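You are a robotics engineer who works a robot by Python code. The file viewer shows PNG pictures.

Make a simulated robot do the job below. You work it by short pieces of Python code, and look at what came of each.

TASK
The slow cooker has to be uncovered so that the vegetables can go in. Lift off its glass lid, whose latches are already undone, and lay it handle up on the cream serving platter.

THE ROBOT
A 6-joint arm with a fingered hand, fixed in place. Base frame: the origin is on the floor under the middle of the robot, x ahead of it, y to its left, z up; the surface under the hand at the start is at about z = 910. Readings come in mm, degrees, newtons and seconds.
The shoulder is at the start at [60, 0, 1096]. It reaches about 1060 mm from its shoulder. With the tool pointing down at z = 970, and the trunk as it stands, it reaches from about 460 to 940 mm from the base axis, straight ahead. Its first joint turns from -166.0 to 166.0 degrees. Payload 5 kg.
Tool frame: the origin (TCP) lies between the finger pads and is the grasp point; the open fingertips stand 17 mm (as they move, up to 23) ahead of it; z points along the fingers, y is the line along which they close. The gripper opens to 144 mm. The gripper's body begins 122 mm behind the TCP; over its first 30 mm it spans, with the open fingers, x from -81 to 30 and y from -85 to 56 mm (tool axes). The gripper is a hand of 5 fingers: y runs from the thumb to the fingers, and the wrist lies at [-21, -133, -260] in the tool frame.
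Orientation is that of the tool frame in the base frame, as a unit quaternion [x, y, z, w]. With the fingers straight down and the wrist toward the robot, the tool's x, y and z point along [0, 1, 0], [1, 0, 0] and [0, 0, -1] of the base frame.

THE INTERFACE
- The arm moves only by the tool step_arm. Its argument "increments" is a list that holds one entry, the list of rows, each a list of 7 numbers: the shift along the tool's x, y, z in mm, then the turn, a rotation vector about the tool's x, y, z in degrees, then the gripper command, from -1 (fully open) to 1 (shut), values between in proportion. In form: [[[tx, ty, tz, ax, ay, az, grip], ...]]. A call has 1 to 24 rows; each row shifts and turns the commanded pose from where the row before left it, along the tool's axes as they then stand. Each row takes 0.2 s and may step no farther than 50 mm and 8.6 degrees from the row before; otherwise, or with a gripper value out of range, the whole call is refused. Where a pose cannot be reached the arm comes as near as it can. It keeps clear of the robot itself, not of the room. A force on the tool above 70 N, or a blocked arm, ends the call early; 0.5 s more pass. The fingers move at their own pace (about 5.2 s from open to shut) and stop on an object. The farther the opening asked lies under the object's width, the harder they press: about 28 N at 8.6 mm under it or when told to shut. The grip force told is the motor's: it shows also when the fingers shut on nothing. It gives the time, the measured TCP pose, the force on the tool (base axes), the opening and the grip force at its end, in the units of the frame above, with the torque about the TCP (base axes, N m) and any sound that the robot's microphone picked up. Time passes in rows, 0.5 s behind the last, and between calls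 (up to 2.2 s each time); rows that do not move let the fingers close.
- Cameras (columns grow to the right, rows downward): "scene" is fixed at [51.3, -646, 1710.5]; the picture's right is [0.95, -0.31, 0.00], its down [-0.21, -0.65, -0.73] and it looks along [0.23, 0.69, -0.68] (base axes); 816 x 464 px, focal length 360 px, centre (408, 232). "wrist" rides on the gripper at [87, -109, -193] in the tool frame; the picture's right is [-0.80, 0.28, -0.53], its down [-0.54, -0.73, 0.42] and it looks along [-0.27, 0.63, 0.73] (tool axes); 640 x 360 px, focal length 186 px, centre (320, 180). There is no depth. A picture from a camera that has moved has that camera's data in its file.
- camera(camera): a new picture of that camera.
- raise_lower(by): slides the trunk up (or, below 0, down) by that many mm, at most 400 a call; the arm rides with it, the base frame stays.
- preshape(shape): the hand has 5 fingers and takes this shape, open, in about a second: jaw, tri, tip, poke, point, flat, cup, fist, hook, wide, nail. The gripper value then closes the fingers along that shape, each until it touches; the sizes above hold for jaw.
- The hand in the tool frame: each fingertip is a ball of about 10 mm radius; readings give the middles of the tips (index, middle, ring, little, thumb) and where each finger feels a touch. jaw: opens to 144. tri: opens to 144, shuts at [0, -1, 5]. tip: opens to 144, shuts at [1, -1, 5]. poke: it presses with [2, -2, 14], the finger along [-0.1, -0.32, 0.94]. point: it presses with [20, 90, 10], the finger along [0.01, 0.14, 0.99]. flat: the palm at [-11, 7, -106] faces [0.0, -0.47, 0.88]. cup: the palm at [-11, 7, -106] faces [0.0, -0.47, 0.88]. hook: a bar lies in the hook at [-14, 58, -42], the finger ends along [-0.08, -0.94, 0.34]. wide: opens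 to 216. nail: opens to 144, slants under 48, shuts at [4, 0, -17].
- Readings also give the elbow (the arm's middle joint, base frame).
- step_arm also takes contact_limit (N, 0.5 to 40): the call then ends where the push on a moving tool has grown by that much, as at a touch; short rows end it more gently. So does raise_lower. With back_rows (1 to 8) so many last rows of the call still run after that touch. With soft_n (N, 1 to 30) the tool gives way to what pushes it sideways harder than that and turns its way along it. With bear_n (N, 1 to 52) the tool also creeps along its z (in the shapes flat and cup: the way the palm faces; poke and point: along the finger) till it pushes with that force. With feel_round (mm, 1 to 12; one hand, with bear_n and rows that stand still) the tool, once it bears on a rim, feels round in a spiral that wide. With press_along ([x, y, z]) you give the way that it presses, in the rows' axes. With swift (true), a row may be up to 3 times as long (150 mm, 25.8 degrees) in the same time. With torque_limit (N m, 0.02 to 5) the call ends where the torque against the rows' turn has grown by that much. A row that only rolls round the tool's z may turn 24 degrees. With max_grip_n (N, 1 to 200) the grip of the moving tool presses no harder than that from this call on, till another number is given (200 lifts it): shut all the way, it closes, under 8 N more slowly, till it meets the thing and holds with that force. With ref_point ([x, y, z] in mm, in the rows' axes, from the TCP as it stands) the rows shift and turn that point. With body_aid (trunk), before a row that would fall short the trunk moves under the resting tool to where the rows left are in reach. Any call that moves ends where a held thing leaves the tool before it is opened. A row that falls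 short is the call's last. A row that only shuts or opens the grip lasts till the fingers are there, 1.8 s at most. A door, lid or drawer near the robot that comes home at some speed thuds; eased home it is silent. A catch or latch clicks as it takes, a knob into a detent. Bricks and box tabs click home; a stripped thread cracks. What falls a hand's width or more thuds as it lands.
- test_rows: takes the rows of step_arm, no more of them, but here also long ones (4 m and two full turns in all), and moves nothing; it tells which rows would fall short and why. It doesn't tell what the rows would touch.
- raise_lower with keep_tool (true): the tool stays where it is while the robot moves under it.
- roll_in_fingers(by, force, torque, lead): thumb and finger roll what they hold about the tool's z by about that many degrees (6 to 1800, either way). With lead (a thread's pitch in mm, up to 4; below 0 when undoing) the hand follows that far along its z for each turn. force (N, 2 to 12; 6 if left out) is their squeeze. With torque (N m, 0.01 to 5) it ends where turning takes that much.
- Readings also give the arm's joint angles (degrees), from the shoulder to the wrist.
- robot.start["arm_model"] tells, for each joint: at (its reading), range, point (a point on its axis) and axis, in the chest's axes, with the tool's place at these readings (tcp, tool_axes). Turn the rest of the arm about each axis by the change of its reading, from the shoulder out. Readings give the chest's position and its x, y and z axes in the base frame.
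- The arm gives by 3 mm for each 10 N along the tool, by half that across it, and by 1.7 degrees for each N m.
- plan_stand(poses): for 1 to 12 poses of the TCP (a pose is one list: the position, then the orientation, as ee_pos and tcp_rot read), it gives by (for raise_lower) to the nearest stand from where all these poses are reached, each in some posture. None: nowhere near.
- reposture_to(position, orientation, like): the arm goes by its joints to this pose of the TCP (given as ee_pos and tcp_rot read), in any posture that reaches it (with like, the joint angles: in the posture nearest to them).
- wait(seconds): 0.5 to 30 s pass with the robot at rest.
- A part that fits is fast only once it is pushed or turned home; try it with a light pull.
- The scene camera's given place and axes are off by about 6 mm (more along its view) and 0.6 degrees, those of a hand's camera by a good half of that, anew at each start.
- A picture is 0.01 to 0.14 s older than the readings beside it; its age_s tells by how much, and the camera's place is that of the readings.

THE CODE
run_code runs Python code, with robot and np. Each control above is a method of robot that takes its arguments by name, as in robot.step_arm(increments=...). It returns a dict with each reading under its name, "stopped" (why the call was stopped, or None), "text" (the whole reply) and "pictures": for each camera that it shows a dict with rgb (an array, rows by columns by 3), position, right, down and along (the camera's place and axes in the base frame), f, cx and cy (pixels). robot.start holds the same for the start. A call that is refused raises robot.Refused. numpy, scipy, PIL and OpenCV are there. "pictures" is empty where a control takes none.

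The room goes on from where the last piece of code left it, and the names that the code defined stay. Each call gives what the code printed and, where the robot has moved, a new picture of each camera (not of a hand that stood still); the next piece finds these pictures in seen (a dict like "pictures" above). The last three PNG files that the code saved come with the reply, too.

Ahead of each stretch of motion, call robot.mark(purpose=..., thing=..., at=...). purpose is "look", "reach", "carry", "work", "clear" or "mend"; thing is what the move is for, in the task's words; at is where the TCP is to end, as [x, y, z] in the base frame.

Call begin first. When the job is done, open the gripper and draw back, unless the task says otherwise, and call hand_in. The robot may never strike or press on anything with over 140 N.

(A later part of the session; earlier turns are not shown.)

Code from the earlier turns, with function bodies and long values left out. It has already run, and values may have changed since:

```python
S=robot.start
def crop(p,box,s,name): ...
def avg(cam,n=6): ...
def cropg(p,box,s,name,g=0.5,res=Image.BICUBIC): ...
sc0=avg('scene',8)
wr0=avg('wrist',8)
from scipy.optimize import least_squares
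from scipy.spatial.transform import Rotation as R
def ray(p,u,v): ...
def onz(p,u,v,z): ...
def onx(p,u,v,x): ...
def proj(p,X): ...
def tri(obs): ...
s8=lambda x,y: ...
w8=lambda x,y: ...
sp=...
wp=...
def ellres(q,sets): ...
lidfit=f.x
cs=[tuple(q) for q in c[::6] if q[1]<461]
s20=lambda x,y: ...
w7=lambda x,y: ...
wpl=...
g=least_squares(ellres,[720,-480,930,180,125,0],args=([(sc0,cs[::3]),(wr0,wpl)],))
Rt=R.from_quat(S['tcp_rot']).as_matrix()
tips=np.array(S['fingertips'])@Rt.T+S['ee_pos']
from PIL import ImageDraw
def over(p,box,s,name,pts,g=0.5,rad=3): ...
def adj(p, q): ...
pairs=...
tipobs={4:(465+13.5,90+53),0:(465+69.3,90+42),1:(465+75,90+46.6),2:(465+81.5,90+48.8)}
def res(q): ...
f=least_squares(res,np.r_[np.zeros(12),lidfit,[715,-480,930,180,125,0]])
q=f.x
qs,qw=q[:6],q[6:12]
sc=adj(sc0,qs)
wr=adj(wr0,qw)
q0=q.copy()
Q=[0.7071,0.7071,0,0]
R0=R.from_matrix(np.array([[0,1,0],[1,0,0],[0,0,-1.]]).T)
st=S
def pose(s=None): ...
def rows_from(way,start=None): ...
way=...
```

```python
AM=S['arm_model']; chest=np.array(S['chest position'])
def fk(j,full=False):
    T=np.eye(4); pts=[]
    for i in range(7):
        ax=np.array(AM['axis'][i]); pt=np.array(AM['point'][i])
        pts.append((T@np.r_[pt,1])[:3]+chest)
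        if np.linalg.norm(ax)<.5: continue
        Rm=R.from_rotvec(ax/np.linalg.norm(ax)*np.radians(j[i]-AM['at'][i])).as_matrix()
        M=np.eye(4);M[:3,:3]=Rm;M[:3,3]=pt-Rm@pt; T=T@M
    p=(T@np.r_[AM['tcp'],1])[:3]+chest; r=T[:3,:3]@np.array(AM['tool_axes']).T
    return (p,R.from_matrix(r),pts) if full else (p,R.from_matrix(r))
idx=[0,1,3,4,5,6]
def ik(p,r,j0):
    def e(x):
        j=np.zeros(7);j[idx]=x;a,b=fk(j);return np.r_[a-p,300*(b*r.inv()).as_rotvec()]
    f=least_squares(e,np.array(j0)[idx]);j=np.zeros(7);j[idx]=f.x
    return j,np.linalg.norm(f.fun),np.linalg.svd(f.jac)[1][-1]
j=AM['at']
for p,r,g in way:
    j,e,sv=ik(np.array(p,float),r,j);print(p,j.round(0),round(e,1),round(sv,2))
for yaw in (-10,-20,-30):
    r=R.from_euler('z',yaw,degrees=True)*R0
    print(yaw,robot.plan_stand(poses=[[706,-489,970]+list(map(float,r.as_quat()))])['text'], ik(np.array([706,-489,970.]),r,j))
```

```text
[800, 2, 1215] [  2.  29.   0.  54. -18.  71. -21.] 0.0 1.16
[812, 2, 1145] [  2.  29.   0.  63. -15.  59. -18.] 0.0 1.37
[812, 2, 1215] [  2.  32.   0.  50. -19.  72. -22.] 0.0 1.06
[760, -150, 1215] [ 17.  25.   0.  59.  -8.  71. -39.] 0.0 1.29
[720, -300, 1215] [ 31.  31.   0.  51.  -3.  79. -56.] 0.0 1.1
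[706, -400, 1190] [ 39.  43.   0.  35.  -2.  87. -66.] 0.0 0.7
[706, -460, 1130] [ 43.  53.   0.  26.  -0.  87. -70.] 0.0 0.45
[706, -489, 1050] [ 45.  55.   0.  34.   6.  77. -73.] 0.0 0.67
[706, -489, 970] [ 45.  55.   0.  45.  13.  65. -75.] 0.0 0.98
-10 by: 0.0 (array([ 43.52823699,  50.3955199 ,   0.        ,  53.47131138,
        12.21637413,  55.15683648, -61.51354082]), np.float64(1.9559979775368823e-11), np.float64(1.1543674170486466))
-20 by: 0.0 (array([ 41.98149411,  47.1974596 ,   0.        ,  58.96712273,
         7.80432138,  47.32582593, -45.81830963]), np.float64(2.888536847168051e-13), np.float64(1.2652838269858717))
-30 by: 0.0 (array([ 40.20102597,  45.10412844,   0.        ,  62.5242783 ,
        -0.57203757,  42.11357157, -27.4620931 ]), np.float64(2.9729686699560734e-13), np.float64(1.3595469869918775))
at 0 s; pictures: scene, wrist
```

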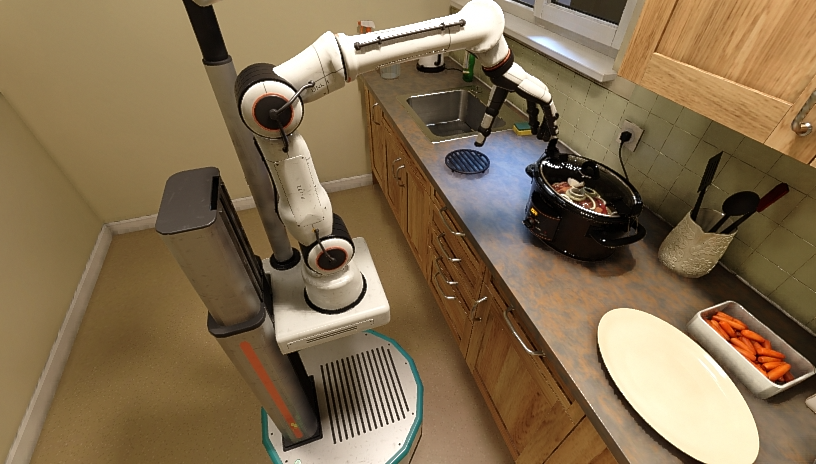

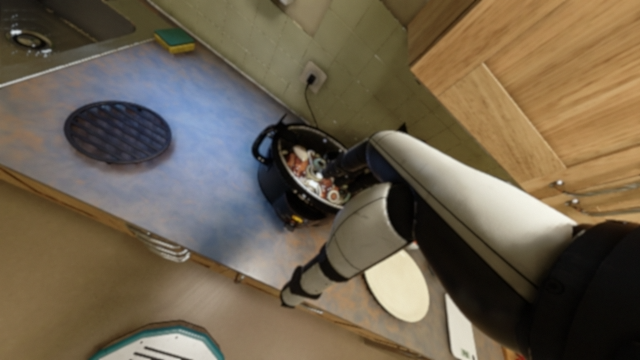

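```python
cropg(sc0,(455,0,585,155),7,'a.png',0.8)
def ony(p,u,v,y):
    o,d=ray(p,u,v); return o+d*(y-o[1])/d[1]
p0,r0=pose(S)
for q_ in [(313,60),(326,140),(340,165),(345,187),(385,222),(420,240),(440,262),(455,297),(475,345)]:
    uv=(400+q_[0]/3,q_[1]/3)
    print(q_,[r0.inv().apply(ony(sc,*uv,y)-p0).round(0) for y in (-20,25,70)])
```

```text
(313, 60) [array([ -71., -112., -282.]), array([ -26.,  -84., -270.]), array([  19.,  -56., -259.])]
(326, 140) [array([ -71.,  -94., -237.]), array([ -26.,  -64., -222.]), array([  19.,  -35., -207.])]
(340, 165) [array([ -71.,  -80., -221.]), array([ -26.,  -50., -205.]), array([  19.,  -19., -189.])]
(345, 187) [array([ -71.,  -74., -207.]), array([ -26.,  -43., -190.]), array([  19.,  -12., -173.])]
(385, 222) [array([ -71.,  -37., -181.]), array([ -26.,   -4., -162.]), array([  19.,   30., -143.])]
(420, 240) [array([ -71.,   -6., -166.]), array([ -26.,   30., -145.]), array([  19.,   66., -125.])]
(440, 262) [array([ -71.,   16., -148.]), array([ -26.,   53., -126.]), array([  19.,   91., -105.])]
(455, 297) [array([ -71.,   37., -120.]), array([-26.,  76., -97.]), array([ 19., 115., -73.])]
(475, 345) [array([-71.,  68., -79.]), array([-26., 109., -53.]), array([ 19., 150., -26.])]
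at 0 s; pictures: a.png
```

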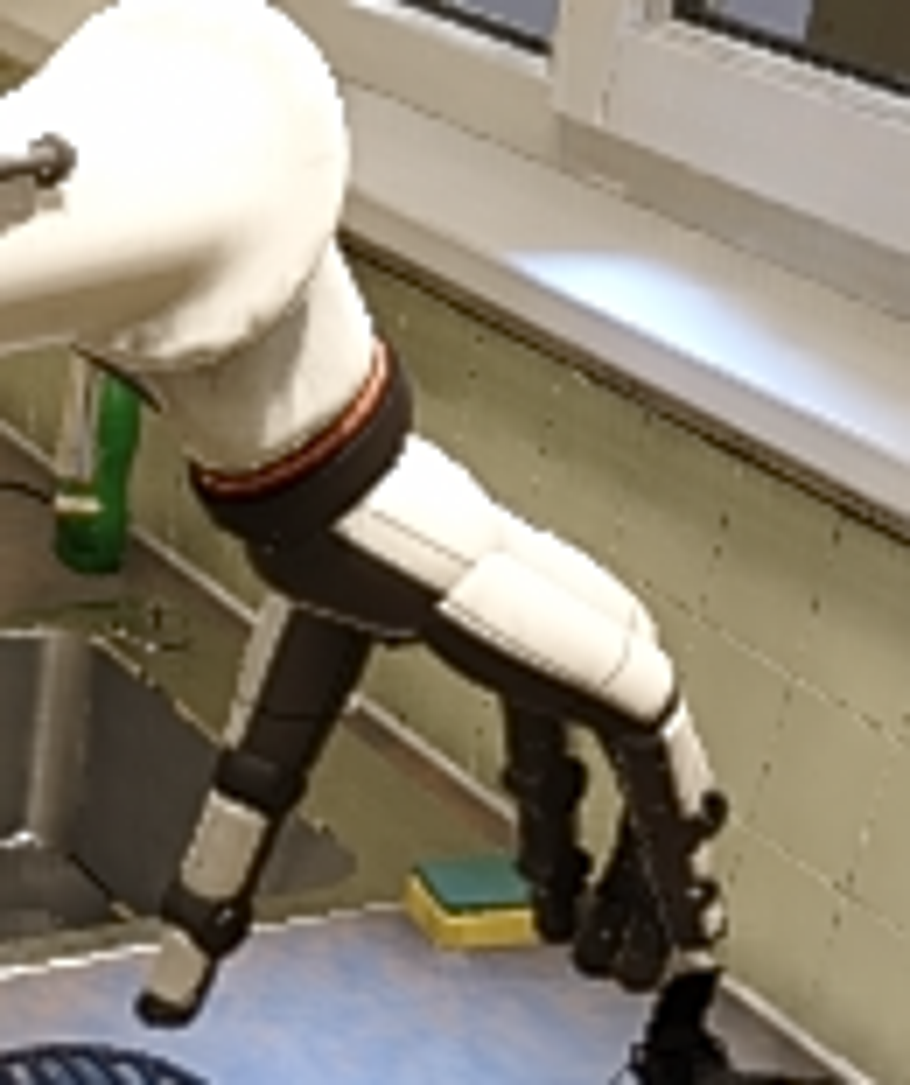

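```python
from scipy.interpolate import PchipInterpolator
from scipy.spatial.transform import Slerp
def G(w): return 1-2*w/144.
def path(pts,n,r1,g0,g1=None,ease=True):
    p,r=pose(); pts=np.array([p]+[np.array(x,float) for x in pts])
    s=np.r_[0,np.cumsum(np.linalg.norm(np.diff(pts,axis=0),axis=1))]; s/=s[-1]
    c=PchipInterpolator(s,pts); sl=Slerp([0,1],R.concatenate([r,r1]))
    t=np.arange(1,n+1)/n; u=0.3*t+0.7*(0.5-0.5*np.cos(np.pi*t)) if ease else t
    u=np.clip(u,0,1)
    g1=g0 if g1 is None else g1
    return [(c(a),sl(a),g0+(g1-g0)*b) for a,b in zip(u,t)]
def go(way,**k):
    global st
    st=robot.step_arm(increments=[rows_from(way)],**k); print(st['text']); return st
robot.mark(purpose='reach',thing='handle of the glass lid',at=[812,4,1150])
st=robot.preshape(shape='tri'); print(st['text'])
go(path([[776,4,1203]],12,R0,G(84)))
sc1=adj(avg('scene',6),qs); wr1_=avg('wrist',6); wr1=adj(wr1_,qw); st1=st
cropg(sc1,(520,100,660,240),8,'a.png',0.45)
cropg(wr1,(200,90,440,300),5,'b.png',0.5)
```

```text
time_s: 0.9
ee_pos: [556.8, 50.8, 1261.7]
tcp_rot: [0.708, 0.707, 0.0, 0.001]
ft_force: [-0.1, 0.6, 0.5]
moment: [0.0, 0.0, 0.01]
grip_width: 143.6
gripper_force: 0.1
shape: tri
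fingertips: [[13.0, 80.9, 5.4], [-12.9, 82.0, 5.7], [-36.8, -10.2, -75.9], [-51.7, -13.0, -79.3], [-0.1, -83.0, 1.6]]
joint angles: [-4.7, -13.0, 0.0, 98.1, -22.1, 68.1, -13.1]
elbow: [16.1, -5.2, 1449.4]
trunk travel left (down, up): [-505.0, 85.0]
chest position: [0.3, -0.7, 1094.9]
chest axes: [[1.0, 0.0, -0.0004], [0.0, 1.0, -0.0005], [0.0004, 0.0005, 1.0]]
time_s: 4.5
ee_pos: [776.0, 5.2, 1202.5]
tcp_rot: [0.707, 0.707, 0.001, 0.0]
ft_force: [-0.8, 0.3, -0.2]
moment: [-0.01, -0.01, -0.02]
grip_width: 83.1
gripper_force: 0.0
shape: tri
fingertips: [[12.2, 50.9, 5.9], [-13.2, 52.2, 4.7], [-34.9, -10.1, -78.8], [-51.6, -10.5, -87.7], [-0.3, -52.6, 3.9]]
joint angles: [1.6, 22.8, 0.0, 64.5, -16.6, 65.2, -19.7]
elbow: [232.6, -4.8, 1408.1]
joints allow a turn about the tool's z of: [70.0, -50.0]
trunk travel left (down, up): [-505.0, 85.0]
chest position: [0.9, -0.3, 1095.6]
chest axes: [[1.0, 0.0, -0.0013], [0.0, 1.0, -0.0004], [0.0013, 0.0004, 1.0]]
at 4 s; pictures: scene, wrist, a.png, b.png
```

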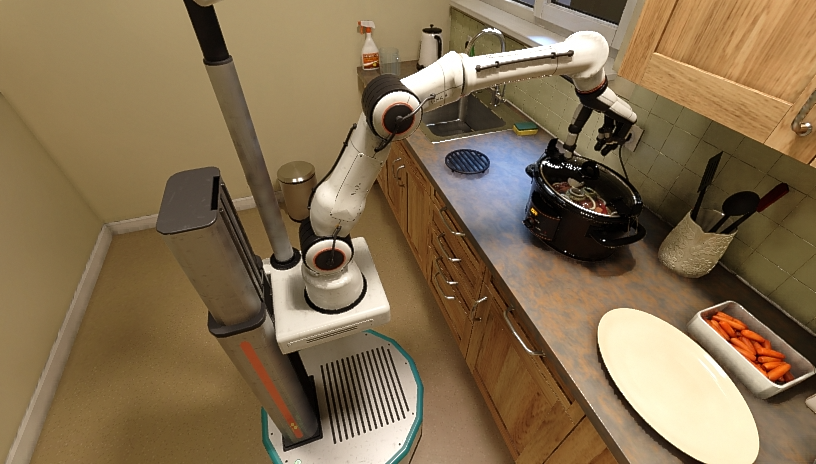

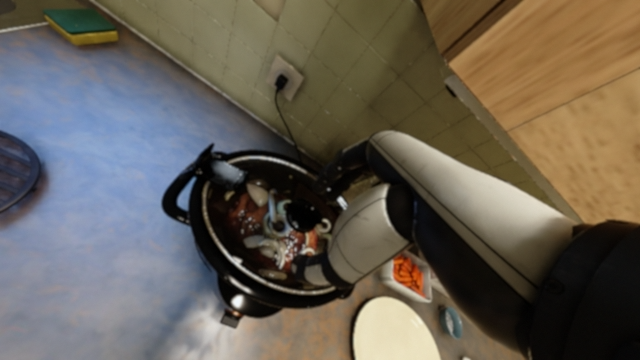

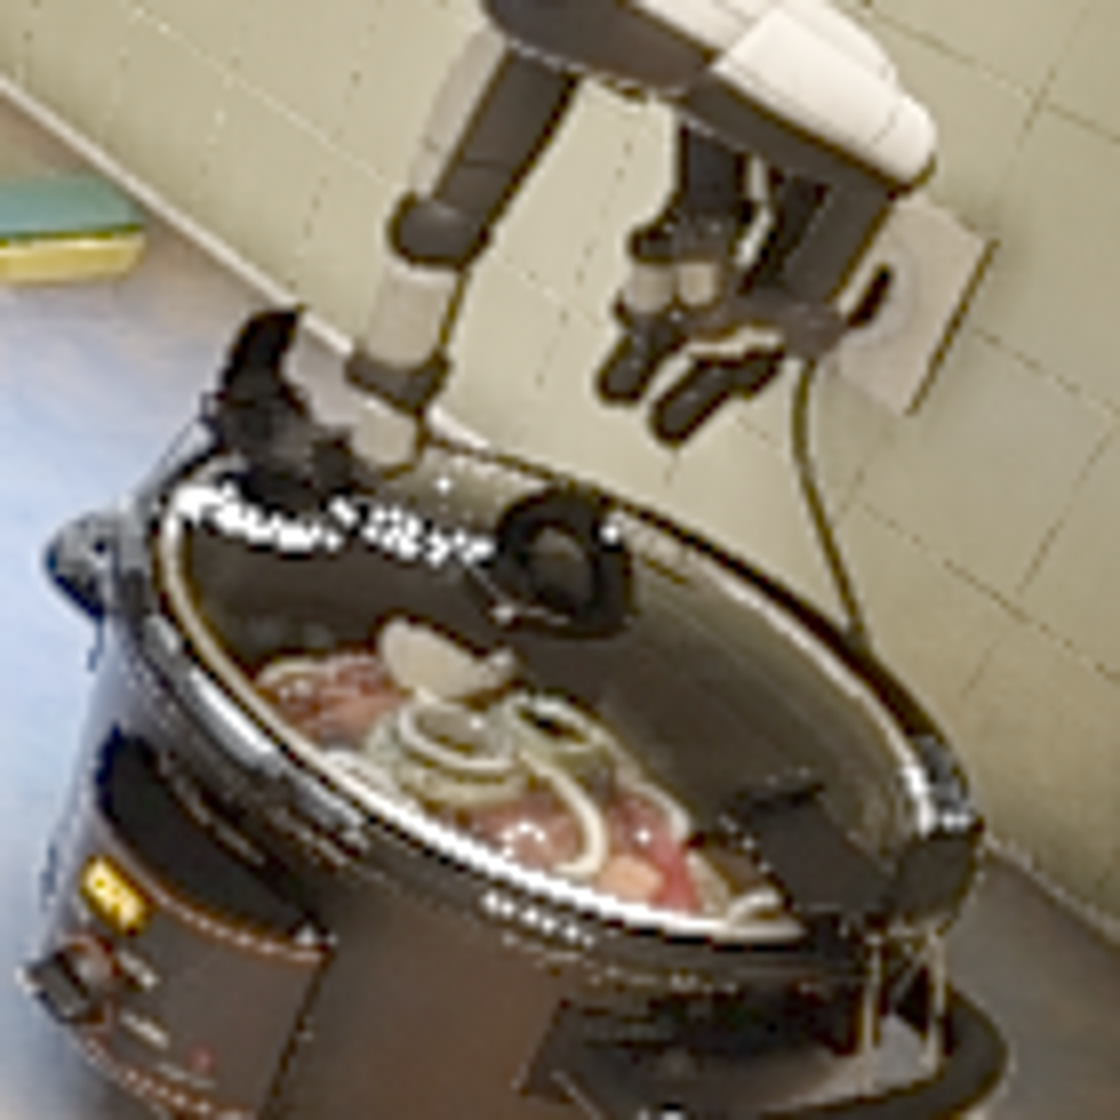

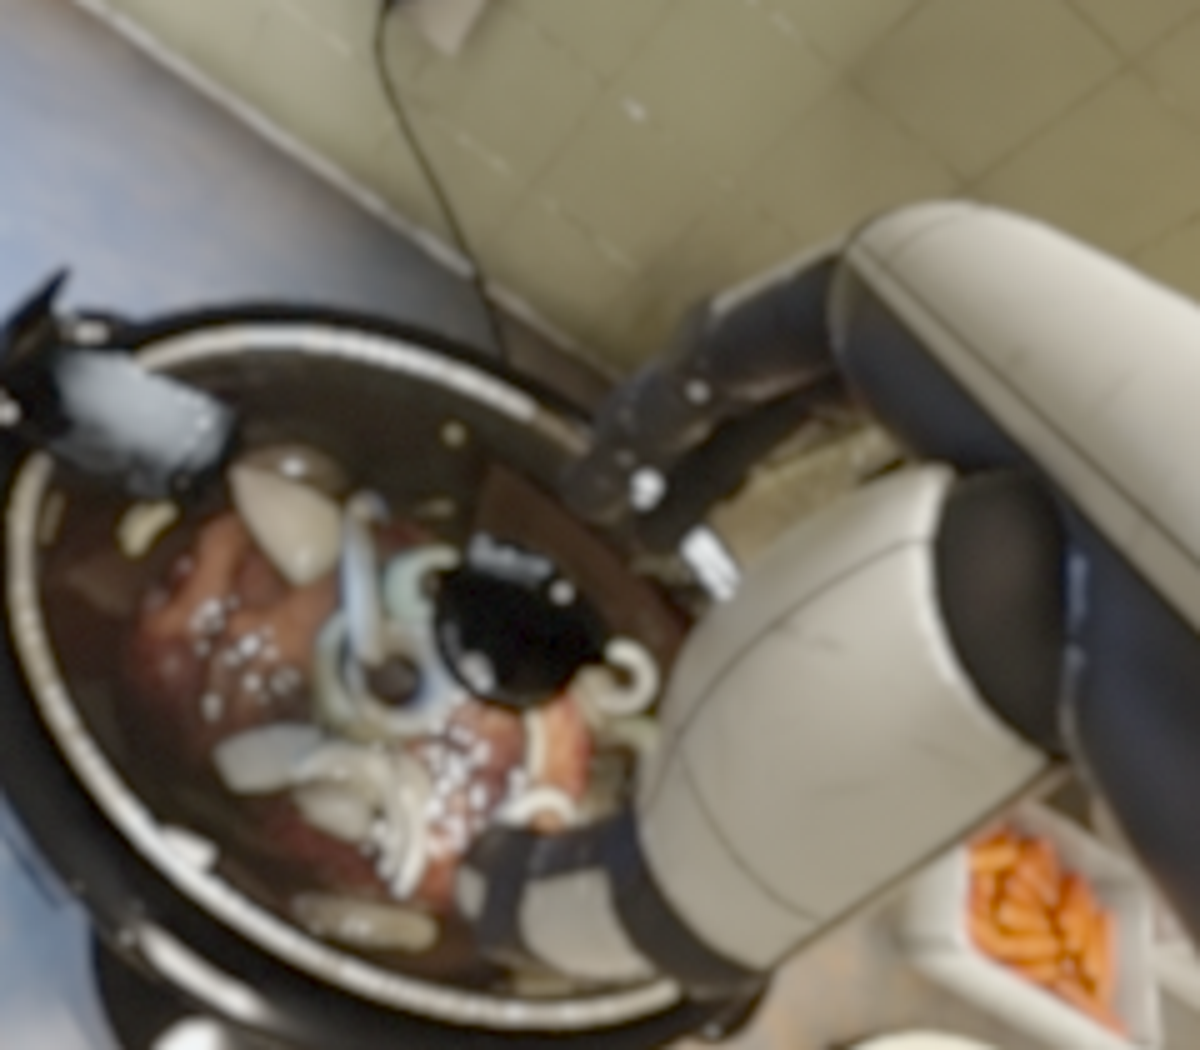

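```python
w5=lambda x,y:(200+x/5,90+y/5)
wp1=[w5(*q) for q in [(35,470),(20,540),(28,620),(65,720),(120,805),(200,885),(290,945),(390,988),(480,1010),(570,1014),(660,995),(150,360),(220,340),(300,337),(380,348),(460,375),(530,412)]]
cropg(wr1,(270,185,335,245),16,'b.png',0.35)
cropg(sc1,(560,135,620,190),18,'a.png',0.4)
cropg(wr1,(0,0,640,360),2,'c.png',0.6)
for z in (1090,1097,1104):
    g=least_squares(lambda q:ellres([q[0],q[1],z,q[2],q[3],q[4]],[(wr1,wp1)]),[810,0,150,110,0]); print(z,g.x.round(1),np.degrees(g.x[4]),np.abs(g.fun).max())
```

```text
1090 [819.5  -2.6 156.5 110.    0. ] 0.25514743774789533 0.6887285819833755
1097 [ 8.161e+02 -4.000e-01  1.529e+02  1.075e+02  0.000e+00] 0.2551466148292022 0.673011135379654
1104 [812.6   1.7 149.3 105.    0. ] 0.25514797995741306 0.6572953613986111
at 4 s; pictures: b.png, a.png, c.png
```

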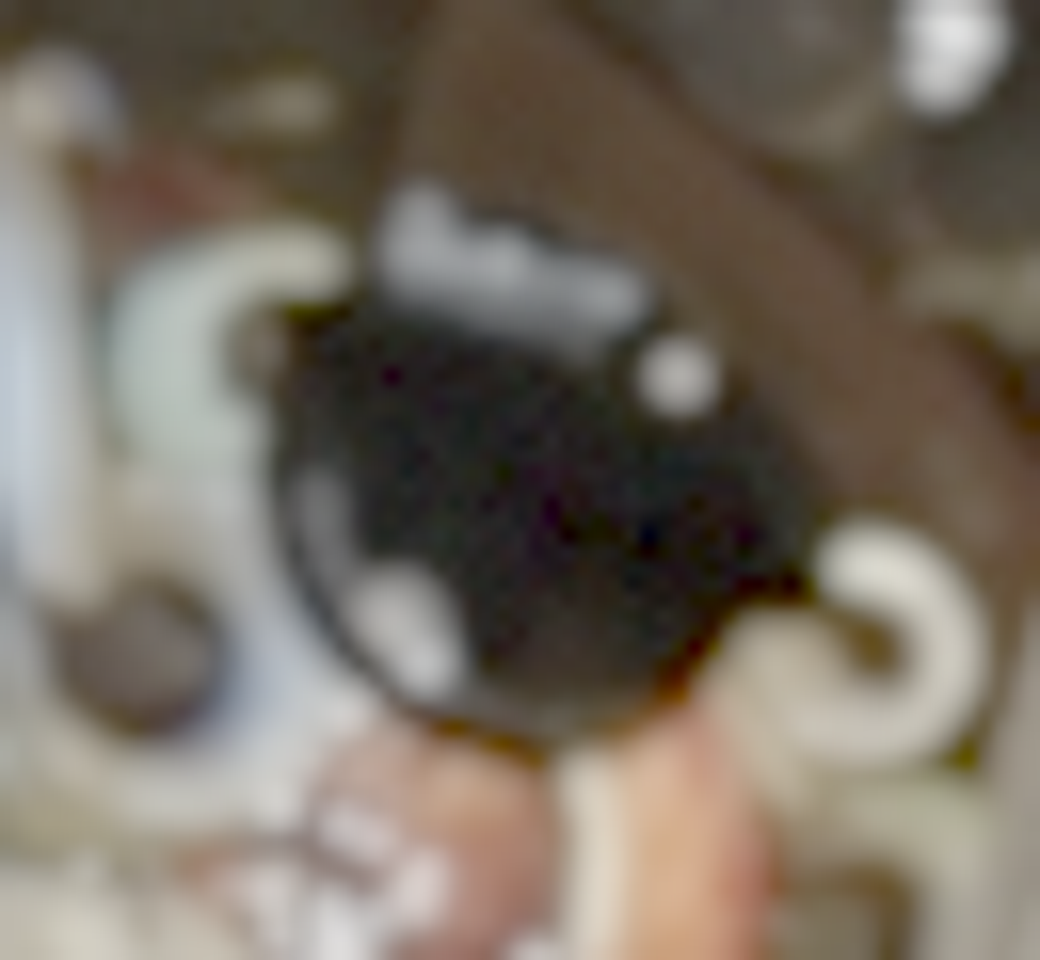

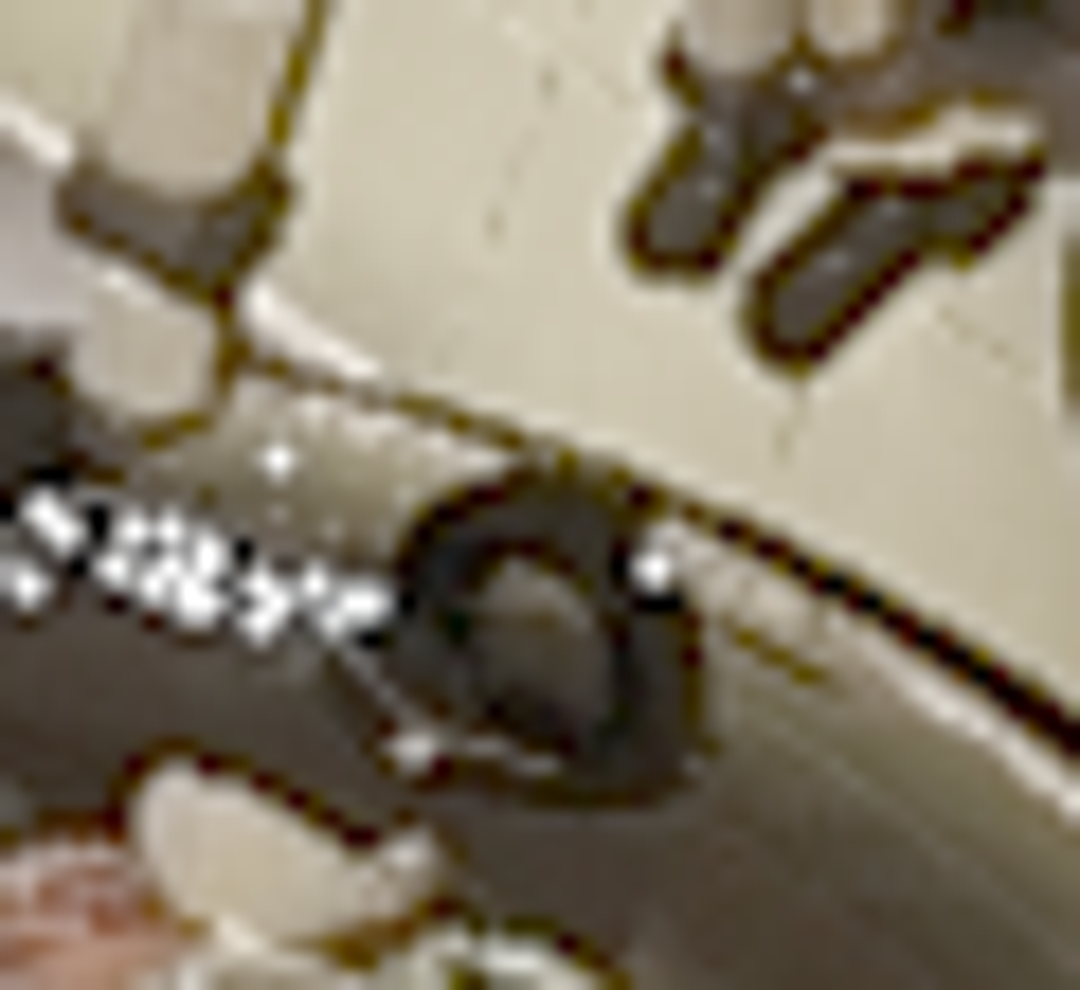

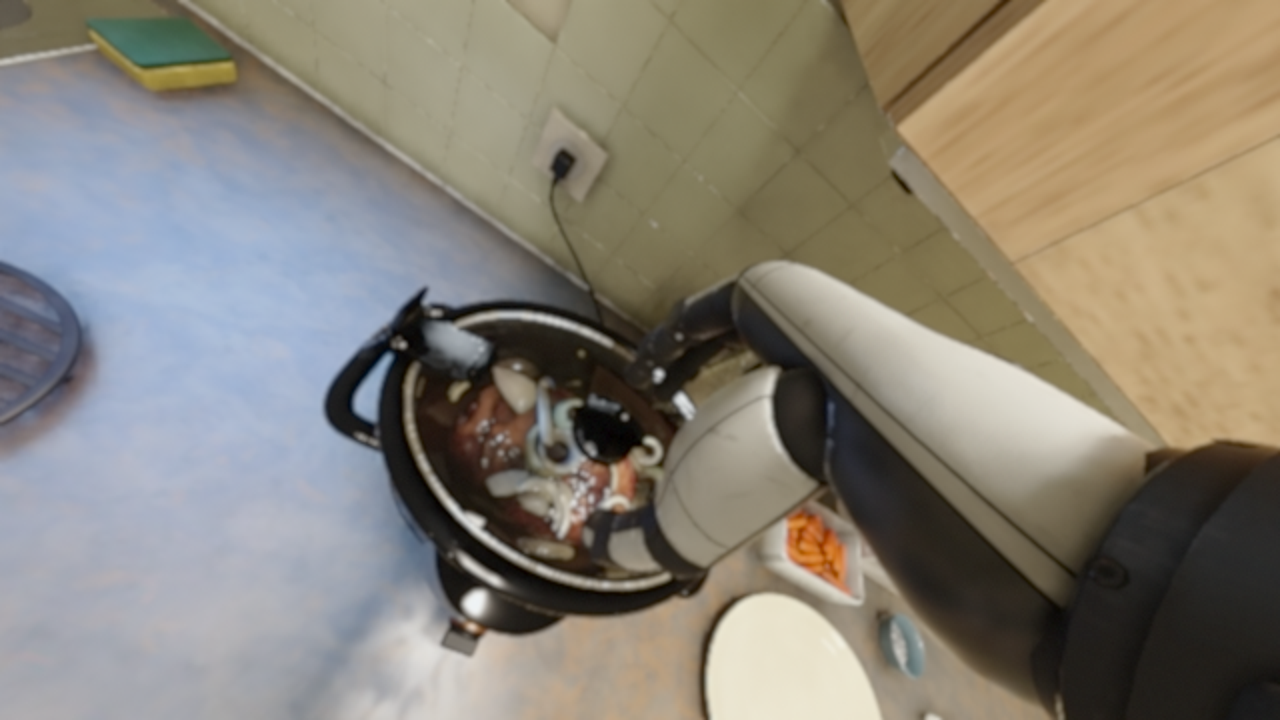

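```python
s18=lambda x,y:(560+x/18,135+y/18)
p1,r1=pose(st1); tips1=r1.apply(st1['fingertips'])+p1
tipobs1={0:s18(675,230),1:s18(797,320)}
PT=[dict(s=s8(112,655),a=w8(457,910)),
 dict(s=s8(302,70),a=w8(374,72),b=w5(70,267)),
 dict(s=s8(843,50),a=(311.3,79),b=(562/2,164/2)),
 dict(s=(400+654/3,225/3),a=(821/2,136/2),b=(897/2,127/2)),
 dict(s=(400+764/3,155/3),a=(967/2,126/2)),
 dict(s=(400+1178/3,314/3),a=(1133/2,336/2)),
 dict(s=(400+968/3,455/3),a=(808/2,247/2)),
 dict(a=w8(485,380),b=w5(288,523)),
 dict(a=w8(360,375),b=w5(145,527)),
 dict(a=(878/2,192/2),b=(1013/2,262/2))]
X0=[tri([({'s':sc,'a':wr,'b':wr1}[k],*v) for k,v in d.items()])[0] for d in PT]
w2=lambda x,y:(x/2,y/2)
wpl1=[w2(*q) for q in [(709,715),(705,680),(709,640),(725,610),(745,596),(770,593),(800,600),(830,623),(858,660),(874,695)]]
def res2(q):
    C=dict(s=adj(sc0,q[:6]),a=adj(wr0,q[6:12]),b=adj(wr1_,q[6:12]));r=[]
    r+=list(q[:3]/[4,4,7])+list(q[3:6]/0.45)+list(q[6:9]/2.5)+list(q[9:12]/0.27)
    for i,d in enumerate(PT):
        for k,v in d.items(): r+=list((proj(C[k],q[24+3*i:27+3*i])[0]-v)/0.7)
    for i,uv in tipobs.items(): r+=list((proj(C['s'],tips[i])[0]-uv)/0.8)
    for i,uv in tipobs1.items(): r+=list((proj(C['s'],tips1[i])[0]-uv)/0.6)
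    r+=list(ellres(q[12:18],[(C['s'],sp),(C['a'],wp)])/2.5)+list(ellres(q[12:18],[(C['b'],wp1)])/1.5)
    r+=list(ellres(q[18:24],[(C['s'],cs[::3]),(C['a'],wpl),(C['b'],wpl1)])/3)
    return np.array(r)
f=least_squares(res2,np.r_[q0,np.ravel(X0)],loss='soft_l1')
q=f.x; print(q[:12].round(2)); print(q[12:17].round(1),np.degrees(q[17])); print(q[18:23].round(1),np.degrees(q[23])); print(q[24:].reshape(-1,3).round(0)); print(f.fun.round(1))
qs,qw=q[:6],q[6:12]; q1=q.copy()
sc=adj(sc0,qs); wr=adj(wr0,qw); wr1=adj(wr1_,qw); sc1={**sc,'rgb':sc1['rgb']}
cx,cy=q[12:14]
w16=lambda x,y:(270+x/16,185+y/16)
for nm,qq in dict(top=(520,370),farfoot=(385,500),nearfoot=(625,660),nearsh=(620,480),farsh=(430,385)).items():
    print(nm,onx(sc,*s20(*qq),cx).round(0))
def model(zb=1127,h=29,L=27,w=9,rb=27):
    t=np.linspace(0,np.pi,15); a=np.linspace(0,2*np.pi,30)
    return np.r_[np.c_[cx+w+0*t,cy+L*np.cos(t),zb+h*np.sin(t)],np.c_[cx-w+0*t,cy+L*np.cos(t),zb+h*np.sin(t)],np.c_[cx+rb*np.cos(a),cy+rb*np.sin(a),zb+0*a]]
M=model(1129,36,32,8,26)
over(wr1,(270,185,335,245),16,'b.png',M,0.35); over(sc1,(560,135,620,190),18,'a.png',np.r_[M,tips1],0.4)
```

```text
[-1.75  3.83  4.72  0.11  0.61  0.74  0.14 -7.12 -1.6  -0.11 -0.41  0.02]
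[ 819.3    5.4 1091.7  154.9  109.3] -1.2277972828747121
[ 711.  -489.1  930.3  182.5  127. ] -2.9303757563812507
[[ 667.    7. 1021.]
 [ 834.  176. 1143.]
 [1137.  189. 1092.]
 [ 825.   40. 1386.]
 [ 825.  -31. 1455.]
 [ 826. -311. 1454.]
 [1066. -144. 1227.]
 [ 850.   83. 1041.]
 [ 821.  126. 1037.]
 [ 832.  -36. 1385.]]
[-0.4  1.   0.7  0.2  1.4  1.6  0.1 -2.8 -0.6 -0.4 -1.5  0.1 -0.2  0.1
  0.1 -0.1  0.7 -0.3 -0.2  0.1 -0.1  0.1  0.2 -0.3 -0.2  0.6 -0.  -0.2
  0.  -0.7  0.4  1.7 -0.2 -0.2 -0.   1.6  0.2 -0.5 -0.1  1.   0.4 -0.8
 -0.3  1.   0.8 -1.5  1.   1.2 -0.5 -0.6  0.2  0.3 -0.2 -0.2 -0.5  2.3
  0.2 -0.4  1.  -0.  -0.2 -0.4  0.2 -0.  -0.3 -0.1 -0.5  0.8 -0.1 -0.7
  0.4  0.4  0.2 -1.6 -0.3 -0.3  0.3  0.3 -0.2 -0.2  0.4  0.6 -0.3 -2.
 -0.1 -0.2 -0.5 -1.   0.   0.6  0.6  0.9 -0.4  0.5  0.3  0.7  0.6  0.2
 -0.4 -0.9  0.2  0.1 -0.1 -0.   0.3  0.3 -0.  -0.4 -0.4 -0.1  0.5 -0.5
 -0.5 -0.4  0.3  0.5  0.1 -0.3 -1.2 -1.4 -1.6 -0.8 -0.6 -0.5 -0.9 -0.3
 -0.5 -0.9 -0.8 -1.  -1.2 -0.6 -0.7 -0.5 -0.  -0.7 -0.2 -1.   0.4  1.6
  2.2  1.6  1.2  1.   0.4 -0.1  0.3  1.2  1.   0.8  1.   0.   0.4  1.1
  1.1  0.7 -0.1  0.7  0.4  0.3  0.1]
top [ 819.   11. 1153.]
farfoot [ 819.   25. 1123.]
nearfoot [ 819.  -24. 1127.]
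nearsh [ 819.  -11. 1149.]
farsh [ 819.   25. 1143.]
at 4 s; pictures: b.png, a.png
```

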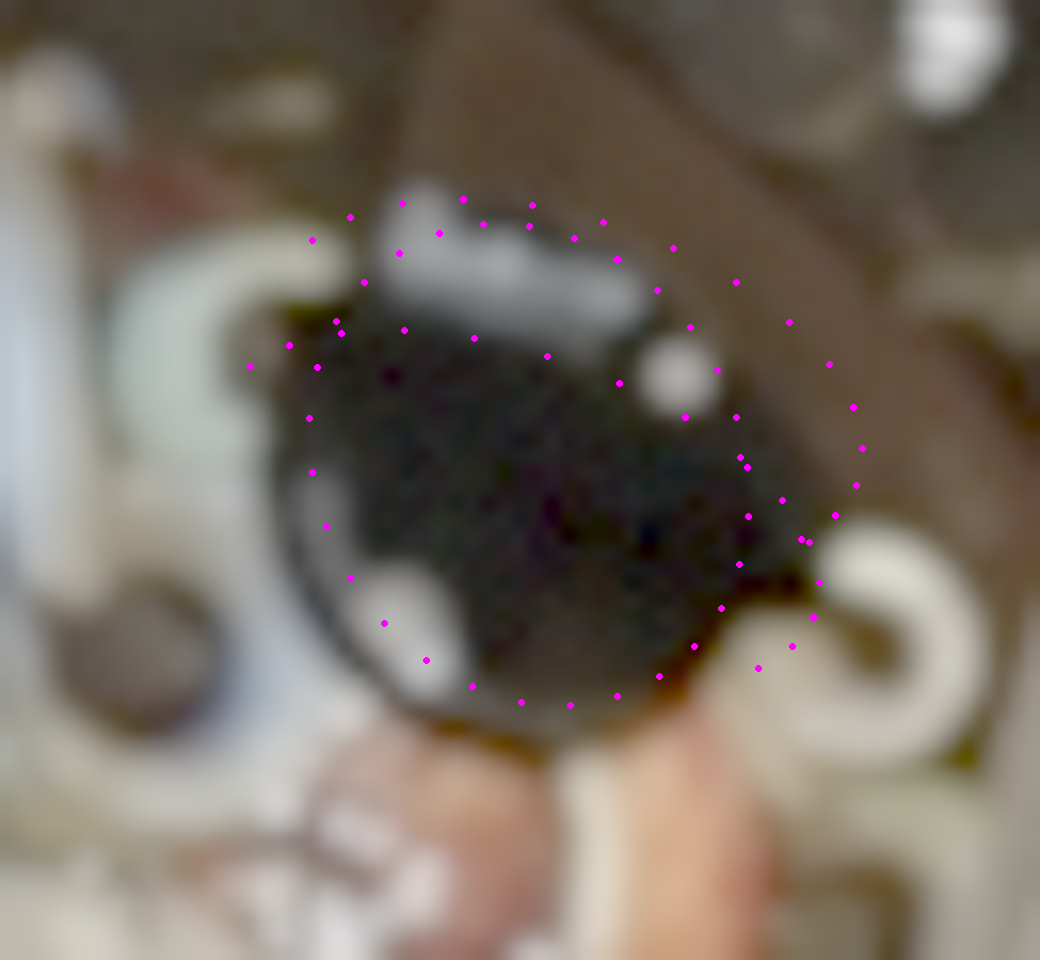

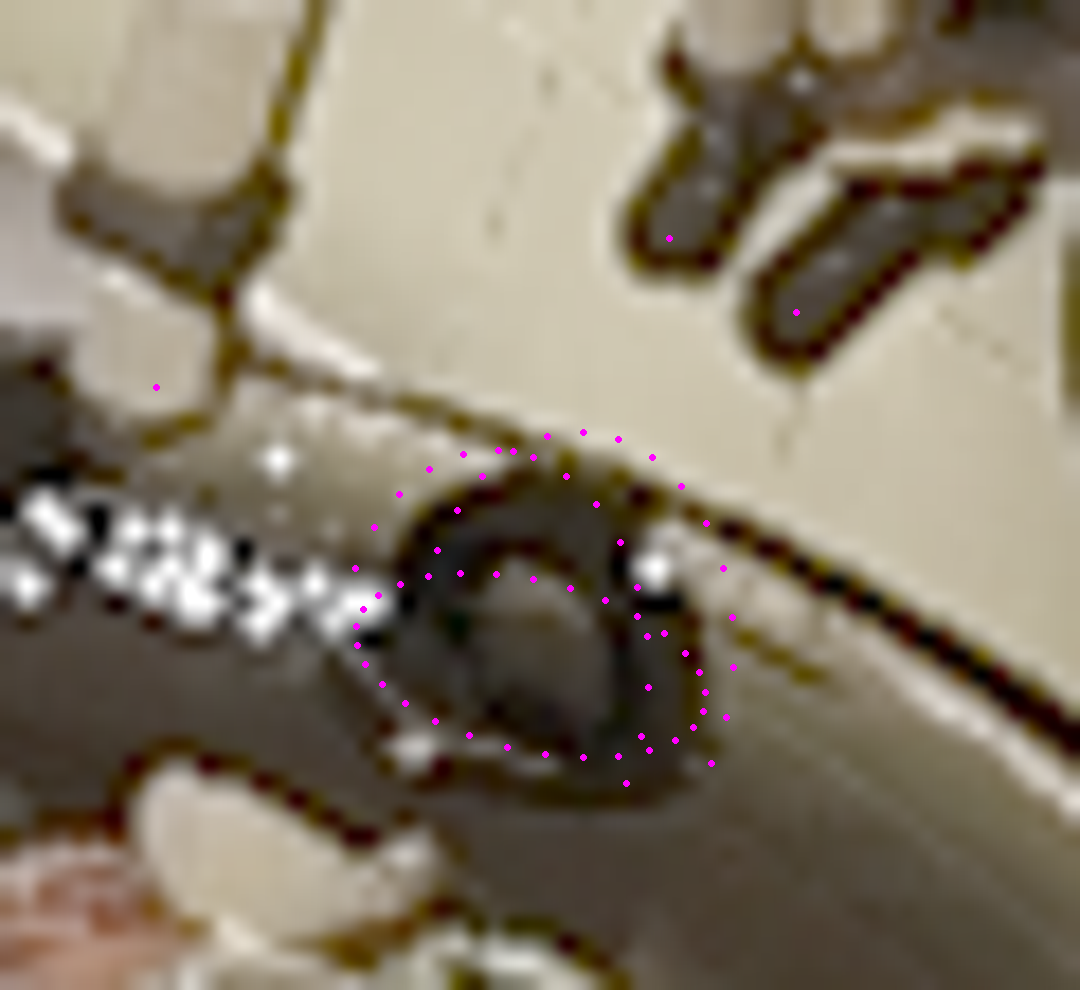

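```python
Rg=R.from_euler('z',-0.7,degrees=True)*R0
robot.mark(purpose='reach',thing='handle of the glass lid',at=[818,4,1147])
go(path([[801,4.6,1196],[815,4.3,1177],[818,4.2,1147]],10,Rg,G(84),G(52)),contact_limit=6)
sc2=adj(avg('scene',6),qs); wr2_=avg('wrist',6); wr2=adj(wr2_,qw); st2=st
p2,r2=pose(); tips2=r2.apply(st['fingertips'])+p2
M=model(1124,34,31,6,29)
cropg(sc2,(560,135,630,195),15,'a.png',0.45)
over(wr2,(250,170,360,280),9,'b.png',np.r_[M,tips2],0.4,2)
cropg(wr2,(250,170,360,280),9,'c.png',0.4)
```

```text
time_s: 8.2
ee_pos: [817.3, 4.2, 1147.3]
tcp_rot: [0.71, 0.704, -0.002, -0.001]
ft_force: [-0.7, 0.1, -0.9]
moment: [-0.01, -0.03, -0.02]
grip_width: 51.6
gripper_force: 0.1
shape: tri
fingertips: [[11.9, 36.2, 6.6], [-11.6, 35.7, 5.1], [-34.9, -10.1, -78.8], [-50.8, -11.8, -88.0], [-0.4, -35.9, 4.1]]
joint angles: [1.5, 30.2, 0.0, 61.5, -15.5, 60.2, -17.4]
elbow: [271.3, -5.2, 1382.7]
joints allow a turn about the tool's z of: [60.0, -50.0]
trunk travel left (down, up): [-505.0, 85.0]
chest position: [1.2, -0.3, 1095.6]
chest axes: [[1.0, 0.0, -0.0015], [0.0, 1.0, -0.0004], [0.0015, 0.0004, 1.0]]
at 8 s; pictures: scene, wrist, a.png, b.png, c.png
```

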